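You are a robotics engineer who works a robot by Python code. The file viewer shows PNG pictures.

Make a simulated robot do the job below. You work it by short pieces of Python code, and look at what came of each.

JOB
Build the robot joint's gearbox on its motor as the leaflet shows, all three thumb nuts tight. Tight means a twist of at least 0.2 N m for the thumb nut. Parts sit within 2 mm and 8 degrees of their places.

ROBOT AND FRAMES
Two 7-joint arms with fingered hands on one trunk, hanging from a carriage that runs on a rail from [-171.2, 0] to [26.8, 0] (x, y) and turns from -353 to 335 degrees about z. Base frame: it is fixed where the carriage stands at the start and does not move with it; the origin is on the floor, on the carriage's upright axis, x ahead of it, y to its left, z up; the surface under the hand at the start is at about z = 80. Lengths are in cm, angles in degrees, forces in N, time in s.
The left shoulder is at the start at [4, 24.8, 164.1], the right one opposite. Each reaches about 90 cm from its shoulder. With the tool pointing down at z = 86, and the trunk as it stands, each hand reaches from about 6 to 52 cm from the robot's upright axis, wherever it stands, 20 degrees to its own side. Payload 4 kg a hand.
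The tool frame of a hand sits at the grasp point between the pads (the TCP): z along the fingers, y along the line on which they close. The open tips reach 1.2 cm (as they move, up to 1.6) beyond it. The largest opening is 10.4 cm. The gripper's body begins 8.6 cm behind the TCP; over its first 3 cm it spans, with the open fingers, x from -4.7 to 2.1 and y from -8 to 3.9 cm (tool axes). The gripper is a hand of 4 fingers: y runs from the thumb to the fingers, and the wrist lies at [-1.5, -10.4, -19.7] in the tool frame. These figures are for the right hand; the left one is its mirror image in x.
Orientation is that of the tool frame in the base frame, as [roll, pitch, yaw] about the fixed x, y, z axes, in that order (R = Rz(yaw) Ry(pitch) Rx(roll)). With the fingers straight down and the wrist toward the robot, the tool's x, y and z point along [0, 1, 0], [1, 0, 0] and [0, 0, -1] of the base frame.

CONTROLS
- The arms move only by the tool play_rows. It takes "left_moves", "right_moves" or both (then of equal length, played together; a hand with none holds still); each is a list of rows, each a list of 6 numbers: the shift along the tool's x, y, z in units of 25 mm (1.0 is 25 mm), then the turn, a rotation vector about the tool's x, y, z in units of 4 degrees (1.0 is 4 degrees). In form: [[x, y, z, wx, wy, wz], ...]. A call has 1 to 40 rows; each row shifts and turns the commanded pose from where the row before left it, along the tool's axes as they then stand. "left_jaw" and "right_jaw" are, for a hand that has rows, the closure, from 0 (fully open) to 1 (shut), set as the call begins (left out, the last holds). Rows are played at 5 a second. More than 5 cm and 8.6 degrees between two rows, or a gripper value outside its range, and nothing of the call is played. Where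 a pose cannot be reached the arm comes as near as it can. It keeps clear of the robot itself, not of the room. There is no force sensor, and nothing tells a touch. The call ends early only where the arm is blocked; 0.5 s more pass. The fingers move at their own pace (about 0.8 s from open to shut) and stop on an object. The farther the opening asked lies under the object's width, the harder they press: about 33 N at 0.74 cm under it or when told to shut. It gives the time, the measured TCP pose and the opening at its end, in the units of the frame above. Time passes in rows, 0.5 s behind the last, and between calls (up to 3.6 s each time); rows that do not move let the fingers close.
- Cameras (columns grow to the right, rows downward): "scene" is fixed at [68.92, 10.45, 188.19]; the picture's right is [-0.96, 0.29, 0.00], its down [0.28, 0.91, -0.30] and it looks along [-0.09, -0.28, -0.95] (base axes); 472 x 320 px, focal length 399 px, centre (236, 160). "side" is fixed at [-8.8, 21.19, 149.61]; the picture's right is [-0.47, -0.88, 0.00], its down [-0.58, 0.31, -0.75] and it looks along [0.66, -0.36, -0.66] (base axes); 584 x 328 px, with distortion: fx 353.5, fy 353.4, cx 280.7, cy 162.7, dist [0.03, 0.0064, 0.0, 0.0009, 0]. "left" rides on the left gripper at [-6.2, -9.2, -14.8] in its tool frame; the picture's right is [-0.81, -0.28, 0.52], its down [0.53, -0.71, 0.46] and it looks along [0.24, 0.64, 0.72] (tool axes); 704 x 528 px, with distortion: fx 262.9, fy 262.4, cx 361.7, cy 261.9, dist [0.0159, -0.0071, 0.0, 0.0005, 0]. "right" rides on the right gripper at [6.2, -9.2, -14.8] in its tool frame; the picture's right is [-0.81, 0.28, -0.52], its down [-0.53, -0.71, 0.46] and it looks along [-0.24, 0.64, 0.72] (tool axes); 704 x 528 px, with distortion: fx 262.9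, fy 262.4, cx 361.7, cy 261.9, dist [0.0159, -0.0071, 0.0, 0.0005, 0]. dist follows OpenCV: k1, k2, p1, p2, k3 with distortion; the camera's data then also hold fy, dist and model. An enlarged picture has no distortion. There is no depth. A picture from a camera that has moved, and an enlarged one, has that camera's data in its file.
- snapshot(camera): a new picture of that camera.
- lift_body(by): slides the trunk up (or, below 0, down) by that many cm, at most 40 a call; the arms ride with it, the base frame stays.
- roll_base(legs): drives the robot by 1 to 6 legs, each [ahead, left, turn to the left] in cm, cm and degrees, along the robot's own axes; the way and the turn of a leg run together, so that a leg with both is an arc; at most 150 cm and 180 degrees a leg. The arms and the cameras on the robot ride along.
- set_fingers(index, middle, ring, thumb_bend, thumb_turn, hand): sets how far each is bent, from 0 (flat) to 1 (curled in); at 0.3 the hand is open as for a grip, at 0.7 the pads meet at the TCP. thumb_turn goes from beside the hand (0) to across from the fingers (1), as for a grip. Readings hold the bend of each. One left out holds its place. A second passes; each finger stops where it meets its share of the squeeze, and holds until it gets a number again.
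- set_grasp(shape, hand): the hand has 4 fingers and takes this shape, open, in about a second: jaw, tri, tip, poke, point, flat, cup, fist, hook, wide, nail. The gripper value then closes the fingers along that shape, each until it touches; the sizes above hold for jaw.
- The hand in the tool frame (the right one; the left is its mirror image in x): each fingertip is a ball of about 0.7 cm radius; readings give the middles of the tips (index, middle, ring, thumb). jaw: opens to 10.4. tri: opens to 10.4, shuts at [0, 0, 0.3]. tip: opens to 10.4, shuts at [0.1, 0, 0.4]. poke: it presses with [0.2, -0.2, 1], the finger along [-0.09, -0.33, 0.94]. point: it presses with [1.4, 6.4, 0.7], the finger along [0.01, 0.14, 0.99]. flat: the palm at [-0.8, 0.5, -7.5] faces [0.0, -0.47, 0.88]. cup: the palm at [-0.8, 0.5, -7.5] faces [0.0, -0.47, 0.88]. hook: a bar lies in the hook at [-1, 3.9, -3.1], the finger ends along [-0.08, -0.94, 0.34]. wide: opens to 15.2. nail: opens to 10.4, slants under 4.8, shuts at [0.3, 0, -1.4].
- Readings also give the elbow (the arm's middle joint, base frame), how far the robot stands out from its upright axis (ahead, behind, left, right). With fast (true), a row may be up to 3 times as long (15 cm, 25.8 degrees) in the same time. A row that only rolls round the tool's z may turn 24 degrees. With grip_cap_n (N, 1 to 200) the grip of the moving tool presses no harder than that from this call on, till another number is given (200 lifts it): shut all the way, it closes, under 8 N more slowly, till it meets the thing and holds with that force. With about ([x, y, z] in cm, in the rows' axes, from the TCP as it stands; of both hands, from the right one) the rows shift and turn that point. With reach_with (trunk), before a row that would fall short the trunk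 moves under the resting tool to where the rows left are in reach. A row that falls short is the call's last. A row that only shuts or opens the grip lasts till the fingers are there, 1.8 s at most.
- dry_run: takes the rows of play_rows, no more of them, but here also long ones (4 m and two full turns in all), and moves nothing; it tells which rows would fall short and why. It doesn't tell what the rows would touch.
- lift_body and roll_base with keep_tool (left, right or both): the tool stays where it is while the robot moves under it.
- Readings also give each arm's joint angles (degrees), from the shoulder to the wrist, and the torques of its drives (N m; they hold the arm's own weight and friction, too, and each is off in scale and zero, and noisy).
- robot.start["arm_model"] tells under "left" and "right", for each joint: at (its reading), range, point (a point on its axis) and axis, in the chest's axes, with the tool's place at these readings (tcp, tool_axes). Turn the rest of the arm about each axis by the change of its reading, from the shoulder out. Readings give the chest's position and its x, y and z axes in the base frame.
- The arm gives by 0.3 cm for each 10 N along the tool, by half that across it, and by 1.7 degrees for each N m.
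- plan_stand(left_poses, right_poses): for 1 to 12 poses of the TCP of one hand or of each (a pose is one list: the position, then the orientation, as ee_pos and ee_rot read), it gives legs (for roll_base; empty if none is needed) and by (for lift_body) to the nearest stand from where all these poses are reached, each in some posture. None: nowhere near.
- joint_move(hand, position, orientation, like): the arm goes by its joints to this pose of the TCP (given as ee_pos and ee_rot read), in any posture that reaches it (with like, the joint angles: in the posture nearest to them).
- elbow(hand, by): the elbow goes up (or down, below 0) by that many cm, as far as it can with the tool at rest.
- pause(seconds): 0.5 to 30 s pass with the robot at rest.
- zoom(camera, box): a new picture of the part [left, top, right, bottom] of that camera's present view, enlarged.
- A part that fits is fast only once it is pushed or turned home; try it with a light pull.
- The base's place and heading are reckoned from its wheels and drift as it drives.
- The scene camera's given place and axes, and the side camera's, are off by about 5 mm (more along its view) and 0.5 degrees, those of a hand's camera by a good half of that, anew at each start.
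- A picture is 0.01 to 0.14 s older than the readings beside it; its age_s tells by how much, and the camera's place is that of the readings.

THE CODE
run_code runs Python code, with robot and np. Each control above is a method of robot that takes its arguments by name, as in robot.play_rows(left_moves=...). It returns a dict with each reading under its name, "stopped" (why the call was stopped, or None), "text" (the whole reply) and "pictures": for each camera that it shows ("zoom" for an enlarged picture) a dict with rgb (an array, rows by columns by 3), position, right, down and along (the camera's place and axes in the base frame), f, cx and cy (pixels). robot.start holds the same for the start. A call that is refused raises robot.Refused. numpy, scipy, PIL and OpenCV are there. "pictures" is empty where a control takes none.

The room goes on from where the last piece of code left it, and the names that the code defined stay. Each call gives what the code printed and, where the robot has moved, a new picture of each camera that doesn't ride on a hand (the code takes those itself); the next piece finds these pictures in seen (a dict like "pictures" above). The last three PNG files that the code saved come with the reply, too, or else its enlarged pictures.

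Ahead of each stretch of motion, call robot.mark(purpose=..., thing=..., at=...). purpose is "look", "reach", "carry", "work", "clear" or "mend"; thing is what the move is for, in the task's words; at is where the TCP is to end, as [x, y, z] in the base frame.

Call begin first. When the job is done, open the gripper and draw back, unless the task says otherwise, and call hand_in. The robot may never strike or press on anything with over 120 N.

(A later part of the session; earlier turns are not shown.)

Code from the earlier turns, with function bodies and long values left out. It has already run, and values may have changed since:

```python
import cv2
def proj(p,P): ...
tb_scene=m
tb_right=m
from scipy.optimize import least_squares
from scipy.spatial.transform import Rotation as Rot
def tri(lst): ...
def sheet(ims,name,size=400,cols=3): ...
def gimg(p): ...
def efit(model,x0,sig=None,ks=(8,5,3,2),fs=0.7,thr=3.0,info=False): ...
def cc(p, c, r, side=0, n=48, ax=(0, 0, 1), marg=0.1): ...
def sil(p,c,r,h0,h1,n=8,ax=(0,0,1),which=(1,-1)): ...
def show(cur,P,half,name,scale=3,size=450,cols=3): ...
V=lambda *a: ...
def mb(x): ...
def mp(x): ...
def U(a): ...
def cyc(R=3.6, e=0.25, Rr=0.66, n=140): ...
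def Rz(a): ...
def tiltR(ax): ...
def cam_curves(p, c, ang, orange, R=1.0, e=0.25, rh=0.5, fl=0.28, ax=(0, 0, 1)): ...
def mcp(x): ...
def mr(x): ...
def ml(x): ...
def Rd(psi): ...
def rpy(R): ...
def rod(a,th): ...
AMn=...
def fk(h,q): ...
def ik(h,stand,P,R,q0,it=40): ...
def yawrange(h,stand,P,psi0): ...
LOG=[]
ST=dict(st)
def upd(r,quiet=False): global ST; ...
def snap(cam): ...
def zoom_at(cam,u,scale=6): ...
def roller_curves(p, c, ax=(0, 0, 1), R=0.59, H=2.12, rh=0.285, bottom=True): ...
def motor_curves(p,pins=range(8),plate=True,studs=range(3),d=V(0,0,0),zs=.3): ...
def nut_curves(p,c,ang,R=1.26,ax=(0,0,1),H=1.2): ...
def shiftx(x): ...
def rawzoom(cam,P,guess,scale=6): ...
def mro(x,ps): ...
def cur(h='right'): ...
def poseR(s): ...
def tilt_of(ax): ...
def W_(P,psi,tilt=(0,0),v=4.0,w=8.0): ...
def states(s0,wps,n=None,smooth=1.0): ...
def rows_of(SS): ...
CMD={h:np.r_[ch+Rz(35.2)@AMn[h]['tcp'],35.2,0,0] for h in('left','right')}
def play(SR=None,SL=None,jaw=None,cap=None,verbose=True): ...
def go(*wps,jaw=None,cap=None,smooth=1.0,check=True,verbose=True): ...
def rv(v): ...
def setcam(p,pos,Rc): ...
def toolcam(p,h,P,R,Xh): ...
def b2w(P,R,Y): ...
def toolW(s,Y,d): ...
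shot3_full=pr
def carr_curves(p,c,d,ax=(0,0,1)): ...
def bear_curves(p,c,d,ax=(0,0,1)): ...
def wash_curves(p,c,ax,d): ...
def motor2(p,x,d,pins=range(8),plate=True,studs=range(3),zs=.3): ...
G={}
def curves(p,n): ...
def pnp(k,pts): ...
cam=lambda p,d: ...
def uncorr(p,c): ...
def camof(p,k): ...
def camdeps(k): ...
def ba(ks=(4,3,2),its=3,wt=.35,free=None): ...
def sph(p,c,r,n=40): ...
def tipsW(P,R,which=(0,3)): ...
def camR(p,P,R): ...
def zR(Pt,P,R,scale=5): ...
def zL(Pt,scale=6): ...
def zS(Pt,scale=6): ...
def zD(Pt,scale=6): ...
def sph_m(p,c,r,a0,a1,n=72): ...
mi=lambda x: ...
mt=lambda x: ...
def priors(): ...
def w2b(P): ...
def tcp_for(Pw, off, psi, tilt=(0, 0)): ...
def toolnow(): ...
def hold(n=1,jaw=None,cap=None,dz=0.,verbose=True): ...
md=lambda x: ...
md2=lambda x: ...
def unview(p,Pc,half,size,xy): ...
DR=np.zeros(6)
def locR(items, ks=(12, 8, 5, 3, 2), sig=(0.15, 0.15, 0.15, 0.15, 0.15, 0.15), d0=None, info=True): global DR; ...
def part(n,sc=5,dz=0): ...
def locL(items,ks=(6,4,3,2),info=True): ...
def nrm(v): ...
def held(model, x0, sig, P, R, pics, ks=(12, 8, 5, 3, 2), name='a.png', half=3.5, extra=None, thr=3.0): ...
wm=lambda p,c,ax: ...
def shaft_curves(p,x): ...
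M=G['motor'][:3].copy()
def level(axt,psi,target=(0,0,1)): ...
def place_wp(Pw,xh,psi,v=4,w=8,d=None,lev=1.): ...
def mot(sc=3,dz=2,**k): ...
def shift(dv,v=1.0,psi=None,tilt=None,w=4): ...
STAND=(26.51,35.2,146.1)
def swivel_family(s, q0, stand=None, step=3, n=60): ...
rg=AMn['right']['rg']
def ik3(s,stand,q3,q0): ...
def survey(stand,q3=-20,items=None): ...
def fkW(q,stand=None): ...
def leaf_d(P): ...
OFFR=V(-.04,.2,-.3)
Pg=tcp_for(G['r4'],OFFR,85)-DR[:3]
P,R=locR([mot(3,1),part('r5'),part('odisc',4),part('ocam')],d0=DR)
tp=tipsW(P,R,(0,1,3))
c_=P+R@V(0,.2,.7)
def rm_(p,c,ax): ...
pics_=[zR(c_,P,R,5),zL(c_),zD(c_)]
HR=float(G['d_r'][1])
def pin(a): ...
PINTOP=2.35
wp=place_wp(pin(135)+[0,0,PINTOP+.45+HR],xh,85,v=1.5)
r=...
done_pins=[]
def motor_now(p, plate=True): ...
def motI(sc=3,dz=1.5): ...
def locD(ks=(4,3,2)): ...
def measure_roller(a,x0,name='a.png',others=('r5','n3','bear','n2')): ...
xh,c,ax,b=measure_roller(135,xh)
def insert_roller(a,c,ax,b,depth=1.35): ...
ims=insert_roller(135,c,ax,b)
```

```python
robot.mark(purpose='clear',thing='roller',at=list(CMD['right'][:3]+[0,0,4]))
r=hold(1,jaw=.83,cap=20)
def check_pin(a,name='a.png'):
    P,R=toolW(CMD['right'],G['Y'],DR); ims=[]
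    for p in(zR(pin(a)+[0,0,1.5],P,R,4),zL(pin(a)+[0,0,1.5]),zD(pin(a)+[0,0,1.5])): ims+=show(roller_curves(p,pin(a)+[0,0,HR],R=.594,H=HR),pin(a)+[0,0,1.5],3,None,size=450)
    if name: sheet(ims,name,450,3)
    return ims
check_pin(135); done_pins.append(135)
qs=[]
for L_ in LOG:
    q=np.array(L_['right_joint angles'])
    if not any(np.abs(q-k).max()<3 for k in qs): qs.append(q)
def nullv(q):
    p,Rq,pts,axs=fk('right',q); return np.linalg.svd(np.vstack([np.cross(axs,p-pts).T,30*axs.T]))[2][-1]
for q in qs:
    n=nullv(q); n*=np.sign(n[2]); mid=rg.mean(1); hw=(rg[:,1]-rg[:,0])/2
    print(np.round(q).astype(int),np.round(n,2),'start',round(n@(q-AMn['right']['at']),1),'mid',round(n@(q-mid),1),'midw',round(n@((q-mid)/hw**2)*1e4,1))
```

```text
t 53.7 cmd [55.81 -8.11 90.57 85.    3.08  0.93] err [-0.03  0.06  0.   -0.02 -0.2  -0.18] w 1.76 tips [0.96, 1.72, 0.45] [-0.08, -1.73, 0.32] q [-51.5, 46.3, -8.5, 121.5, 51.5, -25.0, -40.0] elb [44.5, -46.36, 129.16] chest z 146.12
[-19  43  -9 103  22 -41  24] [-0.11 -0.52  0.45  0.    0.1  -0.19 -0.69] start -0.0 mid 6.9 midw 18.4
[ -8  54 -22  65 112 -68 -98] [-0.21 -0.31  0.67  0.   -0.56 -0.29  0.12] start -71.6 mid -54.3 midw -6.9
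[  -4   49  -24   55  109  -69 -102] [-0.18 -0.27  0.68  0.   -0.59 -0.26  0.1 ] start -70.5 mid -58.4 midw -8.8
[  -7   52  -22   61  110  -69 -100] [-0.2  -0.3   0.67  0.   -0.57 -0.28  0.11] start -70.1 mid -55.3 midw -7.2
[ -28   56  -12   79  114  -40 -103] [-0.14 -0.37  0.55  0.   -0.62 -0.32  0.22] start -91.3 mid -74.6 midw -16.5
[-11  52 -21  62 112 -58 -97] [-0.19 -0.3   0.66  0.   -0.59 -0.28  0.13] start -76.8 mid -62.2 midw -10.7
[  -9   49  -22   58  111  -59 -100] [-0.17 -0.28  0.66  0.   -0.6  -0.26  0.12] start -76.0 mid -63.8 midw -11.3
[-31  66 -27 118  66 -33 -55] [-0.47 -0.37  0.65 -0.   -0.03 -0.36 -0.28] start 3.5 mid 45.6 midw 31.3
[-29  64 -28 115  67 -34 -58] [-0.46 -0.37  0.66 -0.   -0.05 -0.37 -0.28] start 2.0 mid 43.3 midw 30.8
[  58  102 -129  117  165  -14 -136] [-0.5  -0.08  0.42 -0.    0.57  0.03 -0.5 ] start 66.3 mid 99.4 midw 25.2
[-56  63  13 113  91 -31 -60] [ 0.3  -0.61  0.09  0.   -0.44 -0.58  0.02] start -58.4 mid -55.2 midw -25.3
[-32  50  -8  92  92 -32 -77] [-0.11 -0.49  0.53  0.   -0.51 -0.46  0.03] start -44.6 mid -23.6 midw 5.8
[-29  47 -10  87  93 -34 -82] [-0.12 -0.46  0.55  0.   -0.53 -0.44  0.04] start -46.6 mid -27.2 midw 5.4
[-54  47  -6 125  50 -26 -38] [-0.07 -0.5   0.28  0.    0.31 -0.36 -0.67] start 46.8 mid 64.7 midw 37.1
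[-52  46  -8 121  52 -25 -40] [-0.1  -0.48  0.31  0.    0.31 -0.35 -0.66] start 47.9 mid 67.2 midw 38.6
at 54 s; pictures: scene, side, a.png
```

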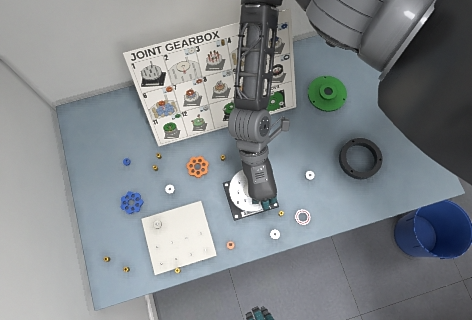

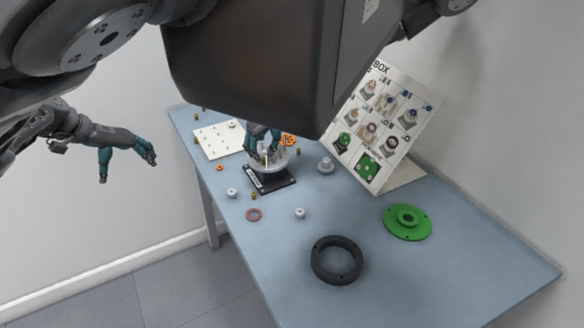

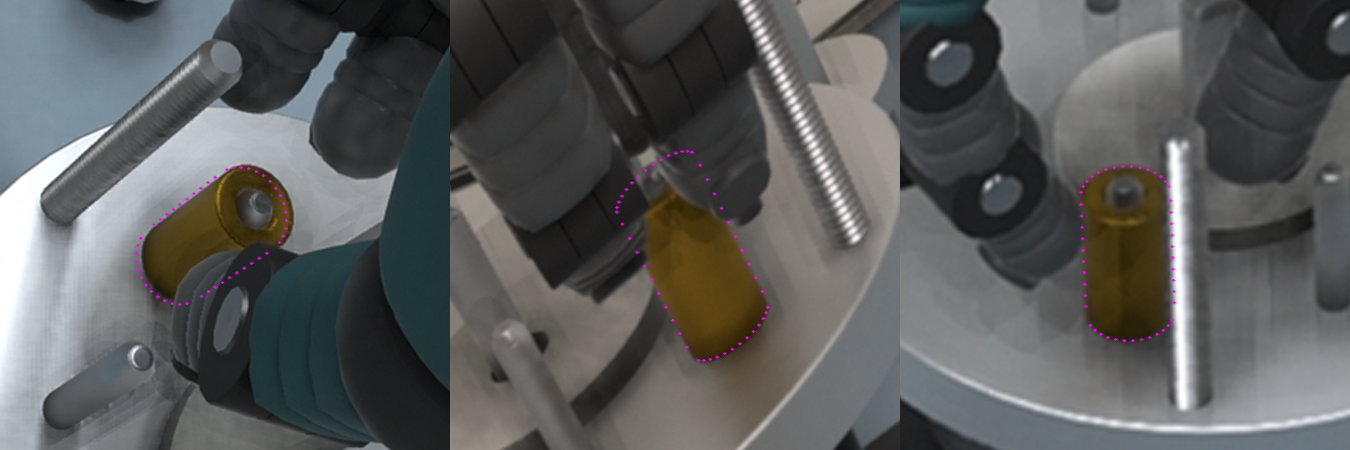

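```python
def simq(SS,q0,stand=None,sub=3,W=np.ones(7),kn=0.):
    stand=stand or STAND; Rc=Rz(stand[1]); c=V(stand[0],0,stand[2]); q=np.array(q0,float); out=[q.copy()]; errs=[0]
    mid=rg.mean(1); hw=(rg[:,1]-rg[:,0])/2
    for a,b in zip(SS[:-1],SS[1:]):
        for t in np.linspace(0,1,sub+1)[1:]:
            s=a+(b-a)*t; Pl=Rc.T@(s[:3]-c); Rl=Rc.T@poseR(s)
            for k in range(6):
                p,Rq,pts,axs=fk('right',q); e=np.r_[Pl-p,30*Rot.from_matrix(Rl@Rq.T).as_rotvec()]
                if np.linalg.norm(e)<.01 and k: break
                J=np.vstack([np.cross(axs,p-pts).T,30*axs.T]); Jw=J/W; Jp=(Jw.T@np.linalg.inv(Jw@Jw.T+.05*np.eye(6)))/W[:,None]
                dq=Jp@e
                if k==0 and kn: dq+=(np.eye(7)-Jp@J)@(-kn/sub*np.radians(q-mid)/hw**2*1e4)
                q=q+np.degrees(dq*min(1,.3/np.abs(dq).max()))
        out.append(q.copy()); errs.append(np.linalg.norm(e))
    return np.array(out),np.array(errs)
tests=[(np.r_[71.4,-15.56,95.5,85,0,0],[W_((71.4,-15.56,83.83),85,v=3)],[-55.5,62.8,12.9,113.4,90.9,-31,-60.5],[-32.3,50.2,-8.5,92.2,92.3,-32.4,-77.4]),
(np.r_[71.53,-15.73,84.81,85,0,0],[W_(V(68,-13.5,93.2),85,v=3.5),W_(V(62,-10.5,94.9),85,(2,.6),v=3.5),W_(V(55.8,-8.1,94.7),85,(3.08,.93),v=3),W_((55.8,-8.1,92.19),85,(3.08,.93),v=1.5)],[-33.5,51.3,-7.2,93.8,92.1,-32.6,-75.9],[-54,46.7,-5.9,124.6,50.5,-26.3,-38.3]),
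(np.r_[74.19,-22.79,81.68,93,-.93,15.05],[W_(V(71.5,-21,93.5),100,(-.5,9),v=3),W_((58.37,-10.53,93.9),112.5,(-5.66,-1.23),v=3),W_((58.37,-10.53,90.1),112.5,(-5.66,-1.23),v=1.5)],[-12.5,52.7,-20.1,63.7,112.2,-58.1,-96.5],[-30.8,66.4,-26.8,117.9,66.4,-33.4,-55.2]),
(np.r_[82.6,-6.59,91.52,35.2,0,0],[W_((75,-21.5,89.2),95,(-1,18.8)),W_((73.91,-21.57,84.92),102,(-1,18.8),v=2)],[-19.2,42.8,-8.7,103.3,22.4,-40.4,24.1],[-8.5,54.5,-22.1,64.7,111.5,-67.7,-97.5])]
for kn in(0,.02):
  for s0,wps,qa,qb in tests:
    Q,e=simq(states(s0,wps),qa,kn=kn); print(kn,np.round(Q[-1]-qb,1),'max j2',Q[:,1].max().round(),'max j5',Q[:,4].max().round(),'min|j6|',np.abs(Q[:,5]).min().round())
```

```text
0 [ 0.5  0.1 -0.5 -0.4  0.5  0.2 -0.1] max j2 63.0 max j5 93.0 min|j6| 30.0
0 [-0.2 -0.7  0.5 -0.2  1.3 -0.4 -1.7] max j2 61.0 max j5 92.0 min|j6| 26.0
0 [-1.3 -1.1  1.8 -0.1 -0.1 -1.1 -0.8] max j2 80.0 max j5 120.0 min|j6| 26.0
0 [-0.1  0.6 -0.6  0.4  0.9  0.5 -0.2] max j2 70.0 max j5 116.0 min|j6| 23.0
0.02 [ 0.4 -0.1 -0.2 -0.4  0.3 -0.  -0.1] max j2 63.0 max j5 93.0 min|j6| 30.0
0.02 [ 0.1  1.2 -0.6 -0.2  0.1  1.   1. ] max j2 61.0 max j5 92.0 min|j6| 25.0
0.02 [-0.8 -0.7  1.2 -0.1 -0.1 -0.7 -0.5] max j2 79.0 max j5 119.0 min|j6| 28.0
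0.02 [-0.   0.7 -0.8  0.4  1.1  0.6 -0.2] max j2 70.0 max j5 117.0 min|j6| 23.0
at 54 s; pictures: none, as the robot has not moved
```

```python
pS,pR=camof(tb_scene,'S'),camof(tb_right,'R0')
for a_,b_ in[((637,366),(889,370)),((730,692),(585,170)),((360,809),(819,62)),((278,472),(1056,238)),((398,742),(828,87)),((486,714),(780,110))]: print(np.round(tri([(pS,a_),(pR,b_)]),2))
def qcheck(SS,q0=None,verbose=True,stand=None):
    Q,e=simq(SS,ST['right_joint angles'] if q0 is None else q0,kn=.01,stand=stand); el=np.array([fkW(q,stand)[2][3] for q in Q])
    bad=Q[:,1].max()>86 or np.abs(Q[:,4]).max()>155 or Q[:,0].min()<-64 or np.abs(Q[:,6]).max()>168 or np.abs(Q[:,5]).max()>112 or el[:,1].min()<-49.5 or e.max()>.2 or Q[:,3].max()>142 or Q[:,1].min()<-20 or np.abs(np.diff(Q,axis=0)).max()>35
    if verbose or bad: print('BAD' if bad else 'ok ','end',np.round(Q[-1]).astype(int),'j1min',int(Q[:,0].min()),'j2',int(Q[:,1].min()),int(Q[:,1].max()),'j4',int(Q[:,3].min()),int(Q[:,3].max()),'|j5|',int(np.abs(Q[:,4]).max()),'j6',int(Q[:,5].min()),int(Q[:,5].max()),'|j7|',int(np.abs(Q[:,6]).max()),'elbow y',int(el[:,1].min()),'step',int(np.abs(np.diff(Q,axis=0)).max()),'rows',len(SS)-1)
    return Q[-1],bad
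ZC=94.8
def path_out(s,Pg,psi,tilt=(0,0),hover=1.4,zc=ZC,slow=.9):
    # from the motor to a grasp on the table
    d=Pg[:2]-M[:2]; D=np.linalg.norm(d); u=d/D; edge=M[:2]+u*min(10.5,D); f=min(1,10.5/D+.25)
    L=[W_(V(s[0],s[1],zc-.3),s[3],s[4:],v=2.5),W_(V(*edge,zc-.5),s[3]+(psi-s[3])*f,np.array(tilt)*f,v=4)]
    if D>14: L.append(W_(Pg+[0,0,hover+2.5],psi,tilt,v=4))
    return L+[W_(Pg+[0,0,hover],psi,tilt,v=2.5)]
def path_in(s,wp,zc=ZC,up=2.5):
    d=s[:2]-M[:2]; D=np.linalg.norm(d); u=d/D; edge=M[:2]+u*min(10.5,D); f=max(0,1-10.5/D-.25); t=wp[0]
    return [W_(s[:3]+[0,0,up],s[3],s[4:],v=1.5),W_(V(*edge,zc-.8),s[3]+(t[3]-s[3])*f,s[4:]+(t[4:]-s[4:])*f,v=3.8),W_(V(t[0],t[1],zc),t[3],t[4:],v=3.5),wp]
OFFR=V(-.02,.15,-.2)
plan=[('r6',15,45,115),('r7',15,90,35),('r8',15,270,28),('r2',0,315,5),('r1',5,225,20),('r3',10,0,15),('r5',40,180,30)]
s=CMD['right'].copy(); q=ST['right_joint angles']
for n,p1,a,p2 in plan:
    print(n,a); Pg=tcp_for(G[n],OFFR,p1)
    SS=states(s,path_out(s,Pg,p1)+[W_(Pg,p1)]); q,bad=qcheck(SS,q); s=SS[-1]
    wp=place_wp(pin(a)+[0,0,PINTOP+.45+HR],np.r_[OFFR,0,0],p2,v=1.5)
    SS=states(s,path_in(s,wp)+[W_(wp[0][:3]-[0,0,1.3],p2)]); q,bad=qcheck(SS,q); s=SS[-1]
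```

```text
[ 71.87 -12.89  80.69]
[71.89  2.4  80.65]
[88.69  2.39 80.75]
[ 88.75 -12.98  80.5 ]
[86.27  0.25 81.62]
[82.3   0.24 81.64]
r6 45
ok  end [ -5  -4   9  81 -15 -39  18] j1min -56 j2 -4 47 j4 80 128 |j5| 51 j6 -49 -24 |j7| 40 elbow y -46 step 8 rows 16
ok  end [-29  62 -22 114  80 -38 -71] j1min -43 j2 -4 67 j4 80 123 |j5| 80 j6 -47 -31 |j7| 71 elbow y -45 step 9 rows 19
r7 90
ok  end [ 12  14   0  58   2 -35  20] j1min -44 j2 14 68 j4 58 121 |j5| 80 j6 -44 -27 |j7| 71 elbow y -46 step 10 rows 19
ok  end [-55  14  -5 126 -10 -35  22] j1min -56 j2 14 16 j4 58 132 |j5| 9 j6 -49 -34 |j7| 23 elbow y -38 step 9 rows 17
r8 270
ok  end [ 18  22  -7  47  15 -30  17] j1min -56 j2 14 25 j4 47 131 |j5| 14 j6 -48 -30 |j7| 26 elbow y -39 step 10 rows 16
BAD end [-64  17   2 127 -11 -28  33] j1min -65 j2 17 25 j4 47 132 |j5| 14 j6 -48 -28 |j7| 33 elbow y -42 step 10 rows 18
r2 315
BAD end [-31  26  12  88   6 -31  41] j1min -65 j2 16 26 j4 88 132 |j5| 11 j6 -42 -28 |j7| 41 elbow y -41 step 7 rows 12
ok  end [-57   3   2 126 -25 -40  47] j1min -58 j2 2 26 j4 88 132 |j5| 25 j6 -47 -31 |j7| 47 elbow y -38 step 7 rows 13
r1 225
ok  end [-38  33  10  88  10 -24  43] j1min -58 j2 2 34 j4 88 132 |j5| 25 j6 -44 -23 |j7| 47 elbow y -42 step 7 rows 12
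BAD end [-65   9  -1 127 -24 -30  42] j1min -67 j2 8 33 j4 88 134 |j5| 24 j6 -40 -23 |j7| 44 elbow y -42 step 6 rows 15
r3 0
BAD end [-54  13   9 105 -16 -21  48] j1min -68 j2 8 15 j4 105 133 |j5| 24 j6 -34 -20 |j7| 48 elbow y -41 step 5 rows 11
BAD end [-53  12  -2 126 -21 -41  45] j1min -65 j2 12 15 j4 105 132 |j5| 20 j6 -44 -20 |j7| 48 elbow y -41 step 6 rows 12
r5 180
ok  end [-47  13 -17 107 -31 -26  40] j1min -57 j2 12 19 j4 107 133 |j5| 31 j6 -43 -26 |j7| 44 elbow y -39 step 5 rows 12
BAD end [-63  20  -7 127 -26 -32  45] j1min -65 j2 13 21 j4 107 134 |j5| 31 j6 -39 -26 |j7| 45 elbow y -42 step 6 rows 11
at 54 s; pictures: none, as the robot has not moved
```

```python
_go=go
def go(*wps,jaw=None,cap=None,smooth=1.0,verbose=True,force=False):
    SS=states(CMD['right'],list(wps),smooth=smooth)
    Q,e=simq(SS,ST['right_joint angles'],kn=.01); el=np.array([fkW(q)[2][3] for q in Q])
    bad=Q[:,1].max()>86 or np.abs(Q[:,4]).max()>158 or Q[:,0].min()<-70 or np.abs(Q[:,6]).max()>170 or el[:,1].min()<-49.5 or np.abs(np.diff(Q,axis=0)).max()>35
    if bad and not force:
        qcheck(SS); raise RuntimeError('posture')
    return _go(*wps,jaw=jaw,cap=cap,smooth=smooth,verbose=verbose)
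def inview(n,P,R,m=25):
    u=proj(camR(shot3_full,P,R),G[n][:3]); z=(G[n][:3]-camR(shot3_full,P,R)['position'])@camR(shot3_full,P,R)['along']
    return z>3 and m<u[0]<704-m and m<u[1]<528-m and not(u[0]>375 and 180<u[1] and u[1]<200+(u[0]-250)*1.0) and z<60
left_parts=['r1','r2','r3','r5','r6','r7','r8','n1','n2','n3','bcam','ocam','bdisc','odisc','bear','carr']
def loc_auto(first=(),maxn=4,info=True):
    P,R=toolnow(); c=[n for n in left_parts if n not in first and inview(n,P,R) and np.linalg.norm(G[n][:3]-P)>4]
    c.sort(key=lambda n:np.linalg.norm(G[n][:3]-P))
    return locR([part(n,5,-.5) for n in list(first)+c[:maxn]],info=info)
def pick_roller(n,psi,off=OFFR,tilt=(0,0),wps=None):
    Pg=tcp_for(G[n],off,psi,tilt)-V(-.04,0,.05)
    robot.mark(purpose='reach',thing='roller',at=list(Pg))
    go(*((wps or path_out(CMD['right'],Pg,psi,tilt,hover=2.2))+[W_(Pg,psi,tilt,v=1.1)]))
    P,R=loc_auto([n]); e=R.T@(G[n]-P)-off; print('roller off by',np.round(e,2))
    tp=tipsW(P,R,(0,1,3)); p=zR(G[n],P,R,4)
    return show(curves(p,n)+[sph(p,t,.66,16) for t in tp],G[n],3,None,size=450),R@e
def grab_roller(n,a,psi,e,off=OFFR,x0=None):
    if np.linalg.norm(e[:2])>.16 or abs(e[2])>.15: go(shift(e,v=.5),smooth=.3)
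    r=hold(1,jaw=1.0,cap=4); left_parts.remove(n)
    robot.mark(purpose='carry',thing='roller',at=list(pin(a)+[0,0,3.4]))
    x0=np.r_[.04,.11,off[2]+.05,.01,.07] if x0 is None else x0
    wp=place_wp(pin(a)+[0,0,PINTOP+.4+HR],x0,psi,v=1.5,d=V(-.04,0,.1))
    r=go(*path_in(CMD['right'],wp))
    return measure_roller(a,x0,name='b.png',others=[k for k in('r5','n3','bear','n2','ocam') if k in left_parts])
off6=V(-.02,.15,-.05)
ims,e=pick_roller('r6',15,off6); sheet(ims,'a.png',450,1)
```

```text
t 57.4 cmd [82.54  3.09 82.03 15.    0.    0.  ] err [-0.02 -0.07  0.03  0.1  -0.12  0.07] w 1.76 tips [0.96, 1.72, 0.45] [-0.08, -1.73, 0.32] q [-4.7, 12.6, -9.8, 81.0, -12.1, -43.6, 40.9] elb [48.35, -23.4, 114.0] chest z 146.15
  n 41 of 48 med 0.27 inl 0.95 sd [0.035 0.012 0.049 0.137 0.146 0.15 ]
DR [ 0.117 -0.053  0.032 -0.009  0.019 -0.   ]
roller off by [ 0.09 -0.14 -0.02]
at 57 s; pictures: scene, side, a.png
```

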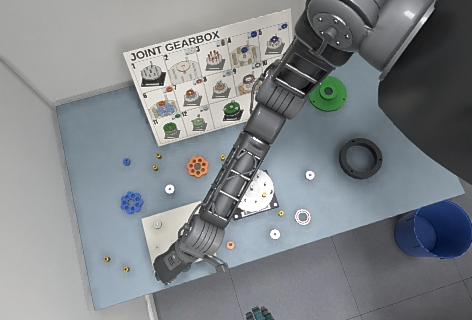

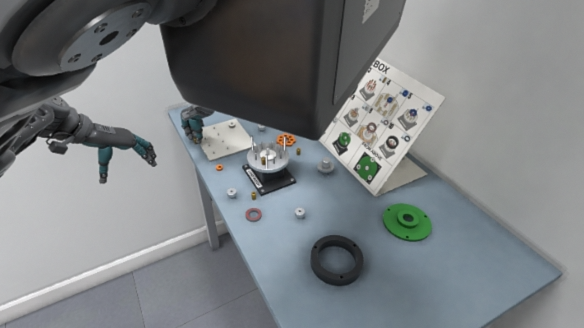

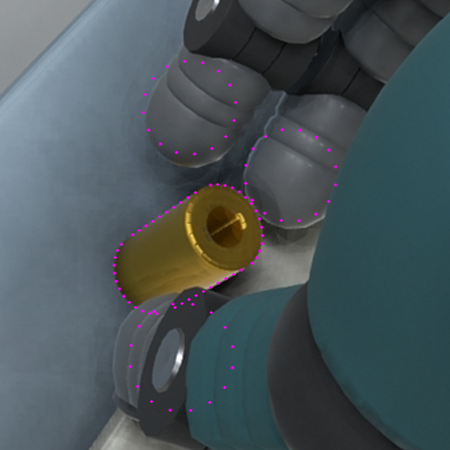

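```python
xh,c,ax,b=grab_roller('r6',45,118,e*0,off6)
```

```text
t 58.7 cmd [82.54  3.09 82.03 15.    0.    0.  ] err [ 0.   -0.03  0.01  0.1  -0.03  0.1 ] w 0.26 tips [0.96, 0.83, 0.49] [-0.02, -0.88, 0.3] q [-4.6, 12.5, -9.7, 80.9, -12.1, -43.5, 40.9] elb [48.35, -23.4, 114.0] chest z 146.16
t 63.0 cmd [ 60.98  -8.12  92.28 118.     3.27   2.38] err [ 0.1   0.02  0.09 -0.22  0.08  0.06] w 0.26 tips [0.89, 0.74, 0.42] [0.0, -0.97, 0.44] q [-4.1, 76.0, -52.7, 113.3, 103.9, -26.3, -84.4] elb [62.46, -42.72, 135.83] chest z 146.32
  n 601 of 668 med 0.13 inl 0.96 sd [0.003 0.005 0.007 0.023 0.013 0.011]
DR [-0.016 -0.081  0.144  0.123  0.007 -0.148]
  n 90 of 144 med 0.59 inl 0.79 sd [0.01  0.01  0.006 0.007 0.008]
in tool [ 0.018  0.126  0.011  0.044 -0.018] world [60.889 -8.031 92.426] tilt [ 0.64 -5.5 ]
bottom from pin [0.013 0.146 2.793]
at 63 s; pictures: scene, side, b.png
```

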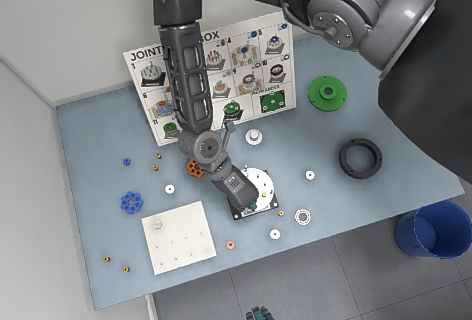

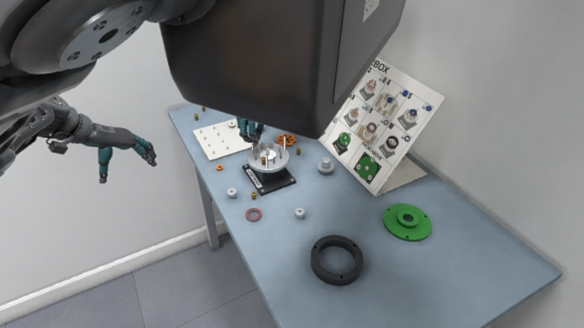

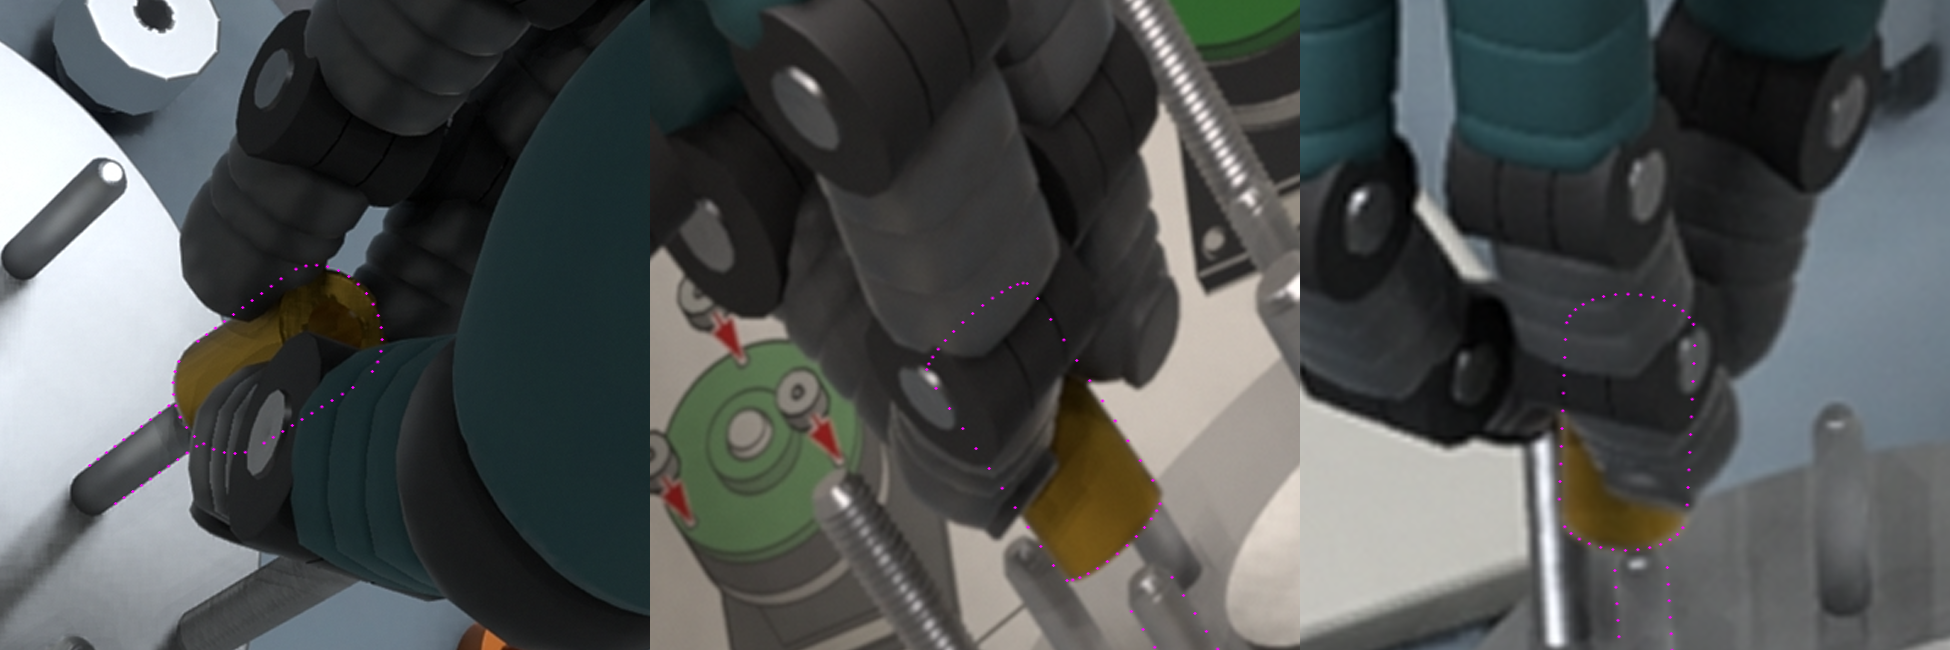

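```python
def yel(p):
    g=gimg(p); return ((g[...,0]+g[...,1])/2-g[...,2])/(g.sum(2)/3+8)
def samp(im,u): return cv2.remap(im.astype(np.float32),u[:,:1].astype(np.float32),u[:,1:].astype(np.float32),cv2.INTER_LINEAR,borderMode=cv2.BORDER_REPLICATE).ravel()
def colour_mask(cu,cen,test,k=7):
    # keep outline points with the part's colour inside and not outside
    p,P_,Tn,m=cu; u=proj(p,P_); t=proj(p,P_+Tn*.01)-u; t/=np.linalg.norm(t,axis=1)[:,None]; n=np.c_[t[:,1],-t[:,0]]
    n*=np.sign(((u-proj(p,cen))*n).sum(1))[:,None]
    k=max(3,.11*p['f']/((cen-p['position'])@p['along'])); im=test(p)
    return m&(samp(im,u-k*n)>.5)&(samp(im,u+k*n)<.5)
isy=lambda p:(yel(p)>.45)
def rm_full(p,c,ax):
    ax=nrm(ax); R_=G['d_r'][0]
    return [cc(p,c-ax*.04,R_-.005,-1,48,ax),sil(p,c,R_,-HR+.1,-.1,16,ax),cc(p,c-ax*(HR-.04),R_-.005,1,48,ax,marg=.1)]
def fit_roller(x0,P,R,pics,name,extra=()):
    x=np.array(x0,float); W=lambda x:(P+R@x[:3],R@nrm(V(x[3],x[4],-1)))
    for ks in((8,6),(5,4),(3,2)):
        c,ax=W(x); ms=[[colour_mask(cu,c-ax*HR/2,isy) for cu in rm_full(p,c,ax)] for p in pics]
        md=lambda x:[(cu[0],cu[1],cu[2],m) for p,mm in zip(pics,ms) for cu,m in zip(rm_full(p,*W(x)),mm)]
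        x=efit(md,x,[.15,.15,.15,.1,.1],ks=ks,info=ks[0]==3,thr=2)
    c,ax=W(x); print('in tool',np.round(x,3),'tilt',np.round(np.degrees(ax[:2]),2))
    show(md(x)+list(extra),c-ax*1.2,2.4,name,size=600)
    return x,c,ax
def measure_roller(a,x0,name='a.png',others=('r5','n3','bear','n2')):
    locL([motI(6,2)]+[part(n,6) for n in others],info=False)
    P,R=locR([motI(2.5,1)]+[part(n) for n in others],d0=np.zeros(6)); c_=P+R@V(0,.1,.8)
    pics_=[zR(c_,P,R,6),zL(c_),zD(c_)]
    x,c,ax=held(rm_,x0,[.2,.2,.2,.1,.1],P,R,pics_,ks=(8,5),name=None)
    x,c,ax=fit_roller(x,P,R,pics_,name,sum([[sil(p,pin(a),G['d_m'][2],.3,2.1,10)] for p in pics_],[]))
    b=c-ax*HR; print('bottom from pin',np.round(b-pin(a),3)); return x,c,ax,b
xh,c,ax,b=measure_roller(45,xh,others=('r5','n3','bear','n2','ocam'))
s0=np.r_[82.54,3.09,82.03,15,0,0]; wp=(CMD['right'].copy(),1.5,8)
for kn in(0,.02,.1): print(np.round(simq(states(s0,path_in(s0,wp)),[-4.6,12.5,-9.7,80.9,-12.1,-43.5,40.9],kn=kn)[0][-1]))
```

```text
n 604 of 668 med 0.13 inl 0.95 sd [0.003 0.005 0.007 0.023 0.013 0.011]
DR [-0.015 -0.081  0.144  0.121  0.008 -0.149]
  n 111 of 144 med 1.1 inl 0.55 sd [0.008 0.008 0.006 0.006 0.008]
in tool [ 0.016  0.125  0.012  0.045 -0.022] world [60.892 -8.031 92.426] tilt [ 0.69 -5.68]
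  n 99 of 101 med 0.41 inl 0.76 sd [0.01  0.008 0.004 0.006 0.008]
in tool [-0.036  0.14   0.028  0.015 -0.017] tilt [ 2.09 -4.62]
bottom from pin [0.    0.152 2.776]
[ -5.  76. -52. 113. 103. -27. -84.]
[ -1.  76. -56. 113. 104. -26. -84.]
[  8.  78. -66. 113. 107. -24. -86.]
at 63 s; pictures: a.png
```

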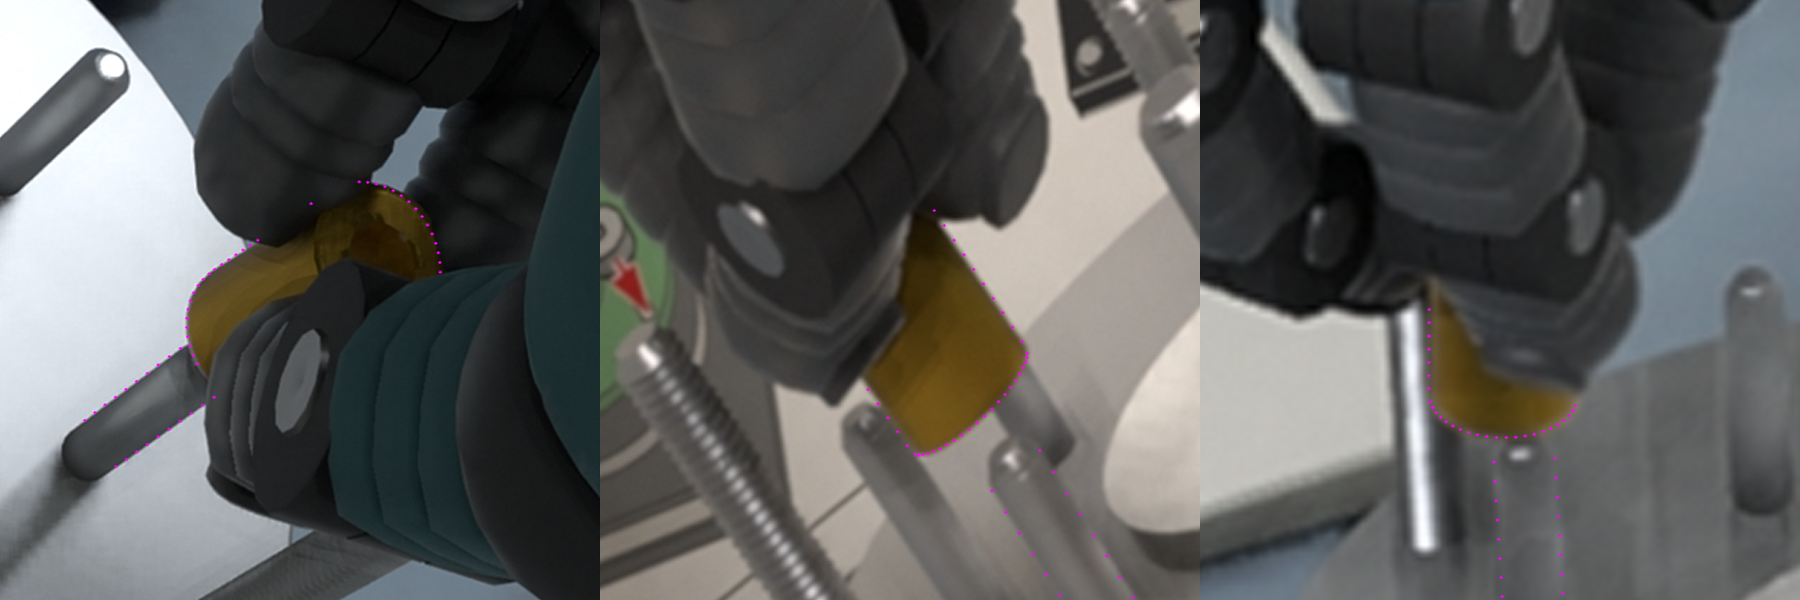

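```python
def wp_for(Pw,off,axt,psi,v=.5,w=3,lev=1.):
    # waypoint that brings the tool point off to Pw with the tool axis axt upright, allowing for the measured error DR
    s=CMD['right']; t0=s[4:]
    f=lambda t:(toolW(np.r_[s[:3],psi,t],G['Y'],DR)[1]@nrm(axt))[:2]
    t=least_squares(f,t0).x; t=t0+(t-t0)*lev
    P,R=toolW(np.r_[s[:3],psi,t],G['Y'],DR)
    return W_(s[:3]+(np.array(Pw)-(P+R@off)),psi,t,v,w)
def insert_roller(a,x,depth=1.5,lev=.85):
    axt=nrm(V(x[3],x[4],-1)); bt=x[:3]-axt*HR; psi=CMD['right'][3]
    r=go(wp_for(pin(a)+[0,0,PINTOP+.2],bt,axt,psi,lev=lev,v=.3,w=2.5),wp_for(pin(a)+[0,0,depth],bt,axt,psi,v=.4,lev=lev),smooth=.5)
    P,R=toolW(CMD['right'],G['Y'],DR); ims=[]
    for p in(zR(pin(a)+[0,0,2.3],P,R,4),zL(pin(a)+[0,0,2]),zD(pin(a)+[0,0,2])): ims+=show(roller_curves(p,pin(a)+[0,0,depth+HR],R=.594,H=HR),pin(a)+[0,0,2],3,None,size=450)
    return ims
ims=insert_roller(45,xh); sheet(ims,'a.png',450,3)
```

```text
t 64.7 cmd [ 60.91  -8.13  91.03 118.    -0.66   0.6 ] err [ 0.03  0.02 -0.05 -0.1  -0.07 -0.08] w 0.09 tips [0.92, 0.82, 0.47] [-0.05, -1.08, 0.28] q [-1.4, 73.7, -55.5, 113.2, 89.4, -27.4, -71.1] elb [62.9, -41.76, 134.7] chest z 146.32
at 65 s; pictures: scene, side, a.png
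```

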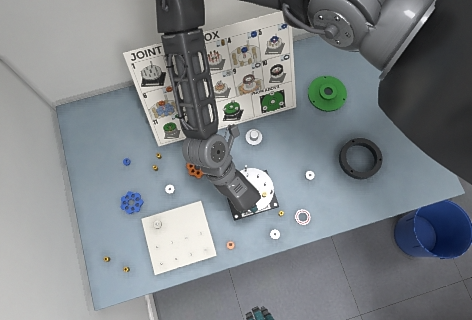

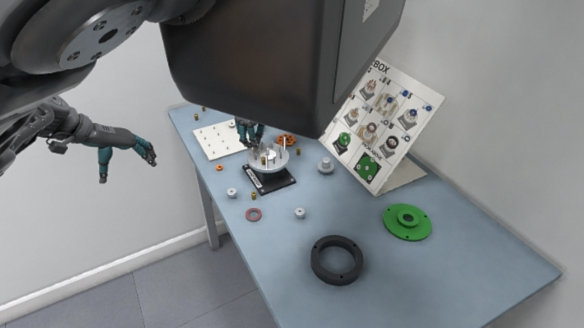

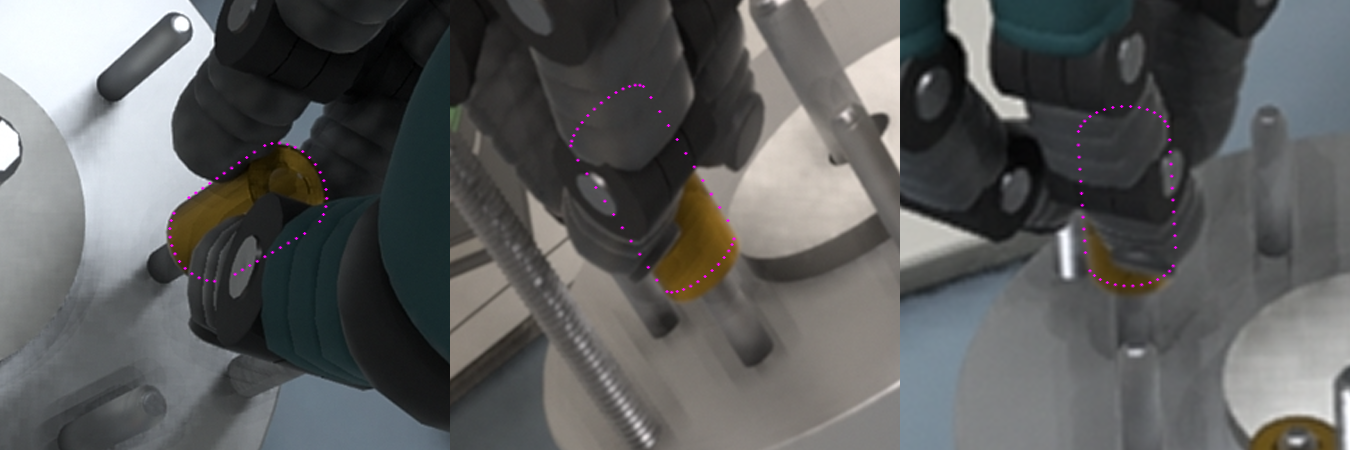

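```python
def release_roller(a):
    robot.mark(purpose='clear',thing='roller',at=list(CMD['right'][:3]+[0,0,4]))
    r=hold(1,jaw=.83,cap=20); ims=check_pin(a,None); done_pins.append(a); return ims
ims=release_roller(45); sheet(ims,'a.png',450,3)
plan=[('r7',15,90,35),('r8',15,270,28),('r2',0,315,5),('r1',5,225,20),('r3',10,0,15),('r5',40,180,30)]
def survey_plan(plan):
    s=CMD['right'].copy(); q=ST['right_joint angles']
    for n,p1,a,p2 in plan:
        print(n,a); Pg=tcp_for(G[n],OFFR,p1)
        SS=states(s,path_out(s,Pg,p1)+[W_(Pg,p1)]); q,bad=qcheck(SS,q); s=SS[-1]
        wp=place_wp(pin(a)+[0,0,PINTOP+.45+HR],np.r_[OFFR,0,0],p2,v=1.5)
        SS=states(s,path_in(s,wp)+[W_(wp[0][:3]-[0,0,1.3],p2)]); q,bad=qcheck(SS,q); s=SS[-1]
survey_plan(plan)
```

```text
t 65.9 cmd [ 60.91  -8.13  91.03 118.    -0.66   0.6 ] err [ 0.04  0.02 -0.04 -0.1  -0.07 -0.08] w 1.7 tips [0.8, 1.59, 0.36] [0.03, -1.71, 0.28] q [-1.4, 73.8, -55.5, 113.2, 89.4, -27.4, -71.1] elb [63.05, -41.94, 134.71] chest z 146.31
r7 90
ok  end [ 15  28 -24  58   8 -34  42] j1min -33 j2 27 81 j4 58 121 |j5| 89 j6 -40 -12 |j7| 71 elbow y -45 step 23 rows 19
ok  end [-49  39 -19 126 -25 -42  59] j1min -51 j2 27 43 j4 58 132 |j5| 24 j6 -49 -34 |j7| 58 elbow y -45 step 9 rows 17
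r8 270
ok  end [ 21  31 -28  47  20 -27  33] j1min -50 j2 31 47 j4 47 131 |j5| 24 j6 -48 -27 |j7| 60 elbow y -45 step 10 rows 16
BAD end [-62  39  -8 127 -30 -36  70] j1min -65 j2 31 45 j4 47 132 |j5| 30 j6 -50 -27 |j7| 69 elbow y -47 step 10 rows 18
r2 315
BAD end [-33  43  -4  88  -4 -31  72] j1min -65 j2 39 46 j4 88 132 |j5| 30 j6 -46 -30 |j7| 73 elbow y -47 step 7 rows 12
ok  end [-55  29 -10 126 -31 -52  77] j1min -57 j2 28 44 j4 88 132 |j5| 31 j6 -55 -30 |j7| 77 elbow y -44 step 7 rows 13
r1 225
ok  end [-39  46  -2  88  -5 -23  73] j1min -58 j2 28 49 j4 88 132 |j5| 31 j6 -54 -23 |j7| 77 elbow y -46 step 7 rows 12
BAD end [-63  30 -11 127 -37 -40  71] j1min -66 j2 29 48 j4 88 134 |j5| 36 j6 -45 -23 |j7| 74 elbow y -46 step 6 rows 15
r3 0
BAD end [-55  28  -1 105 -33 -26  80] j1min -70 j2 27 34 j4 105 133 |j5| 36 j6 -42 -26 |j7| 79 elbow y -47 step 5 rows 11
BAD end [-51  32 -12 126 -26 -49  69] j1min -68 j2 27 35 j4 105 132 |j5| 33 j6 -51 -26 |j7| 79 elbow y -46 step 6 rows 12
r5 180
ok  end [-41  27 -30 107 -40 -34  63] j1min -53 j2 27 36 j4 107 133 |j5| 39 j6 -51 -34 |j7| 68 elbow y -44 step 5 rows 12
ok  end [-58  38 -17 127 -36 -41  70] j1min -61 j2 27 40 j4 107 134 |j5| 39 j6 -47 -34 |j7| 70 elbow y -46 step 6 rows 11
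at 66 s; pictures: scene, side, a.png
```

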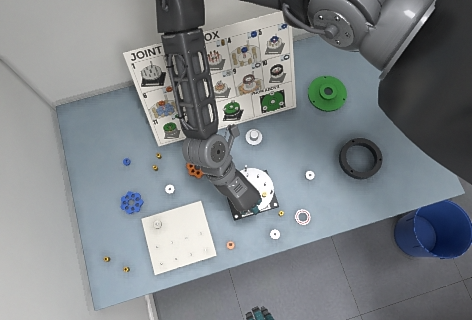

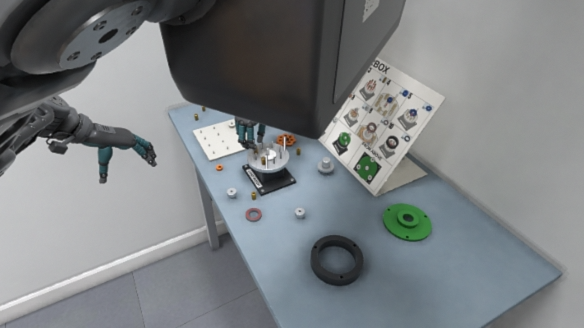

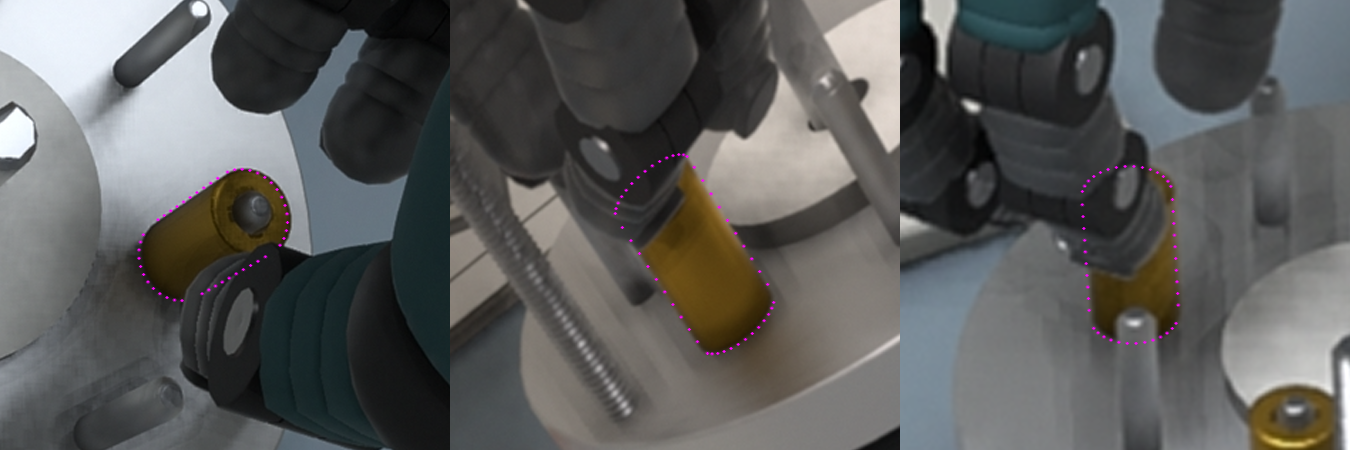

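```python
OFFR=V(.03,.1,-.15)
ims,e=pick_roller('r7',15,OFFR); sheet(ims,'a.png',450,1)
def grab_roller(n,a,psi,e,off=None,x0=None,wps=None):
    off=OFFR if off is None else off
    if np.linalg.norm(e[:2])>.2 or abs(e[2])>.18: go(shift(e,v=.5),smooth=.3)
    r=hold(1,jaw=1.0,cap=4); left_parts.remove(n)
    robot.mark(purpose='carry',thing='roller',at=list(pin(a)+[0,0,3.4]))
    x0=np.r_[.02,.12,off[2]+.05,.01,.03] if x0 is None else x0
    wp=place_wp(pin(a)+[0,0,PINTOP+.4+HR],x0,psi,v=1.5,d=V(-.02,0,.12))
    r=go(*path_in(CMD['right'],wp))
    return measure_roller(a,x0,name='b.png',others=[k for k in('r5','n3','bear','n2','ocam') if k in left_parts])
```

```text
t 70.6 cmd [95.32 -1.19 81.93 15.    0.    0.  ] err [ 0.01  0.09 -0.02 -0.1  -0.07 -0.12] w 1.72 tips [0.8, 1.59, 0.36] [0.03, -1.71, 0.28] q [14.6, 27.6, -23.8, 58.5, 7.8, -34.3, 41.8] elb [60.42, -23.38, 118.31] chest z 146.05
  n 40 of 96 med 0.26 inl 1.0 sd [0.031 0.011 0.045 0.136 0.145 0.15 ]
DR [ 0.206 -0.036  0.056  0.019 -0.009 -0.   ]
roller off by [ 0.1  -0.23  0.01]
at 71 s; pictures: scene, side, a.png
```

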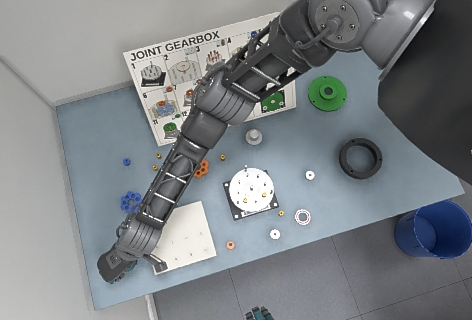

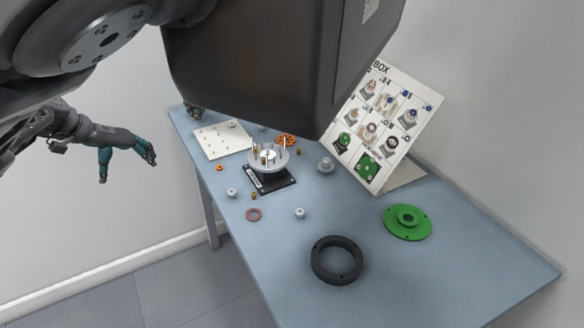

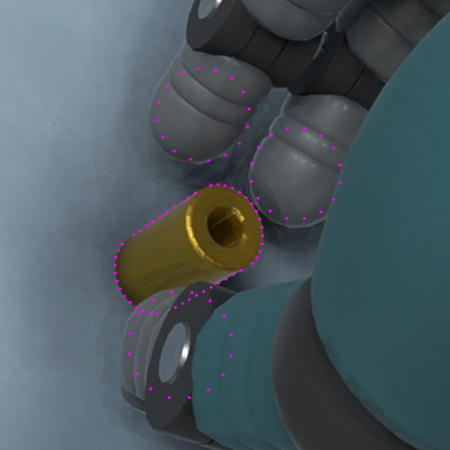

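```python
xh,c,ax,b=grab_roller('r7',90,38,e)
```

```text
t 71.3 cmd [95.08 -1.16 81.93 15.    0.    0.  ] err [-0.01 -0.06  0.02 -0.1  -0.07 -0.12] w 1.72 tips [0.8, 1.59, 0.36] [0.03, -1.71, 0.28] q [14.1, 27.6, -23.6, 59.1, 7.5, -34.5, 42.1] elb [60.31, -24.19, 118.1] chest z 146.05
t 72.4 cmd [95.08 -1.16 81.93 15.    0.    0.  ] err [ 0.01 -0.04  0.04 -0.1  -0.07 -0.12] w 0.31 tips [0.88, 0.94, 0.41] [0.05, -0.97, 0.29] q [14.1, 27.6, -23.6, 59.1, 7.5, -34.5, 42.1] elb [60.31, -24.19, 118.1] chest z 146.05
t 76.2 cmd [58.24 -7.07 92.17 38.    1.51 -1.  ] err [ 0.03  0.05 -0.04 -0.31 -0.14  0.04] w 0.28 tips [0.92, 0.83, 0.57] [0.05, -0.97, 0.29] q [-51.4, 40.1, -16.5, 128.2, -24.0, -39.5, 57.0] elb [41.14, -44.89, 127.96] chest z 146.08
  n 579 of 699 med 0.21 inl 0.94 sd [0.005 0.004 0.006 0.025 0.021 0.012]
DR [ 0.024 -0.008  0.088 -0.125  0.033 -0.32 ]
  n 112 of 144 med 0.59 inl 0.68 sd [0.009 0.008 0.005 0.006 0.007]
in tool [-0.041  0.156 -0.07   0.013  0.063] world [58.415 -6.952 92.331] tilt [1.44 1.44]
  n 120 of 124 med 0.36 inl 0.88 sd [0.008 0.009 0.006 0.005 0.007]
in tool [-0.064  0.205 -0.053  0.001  0.091] tilt [3.08 1.85]
bottom from pin [ 0.051 -0.09   2.677]
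at 76 s; pictures: scene, side, b.png
```

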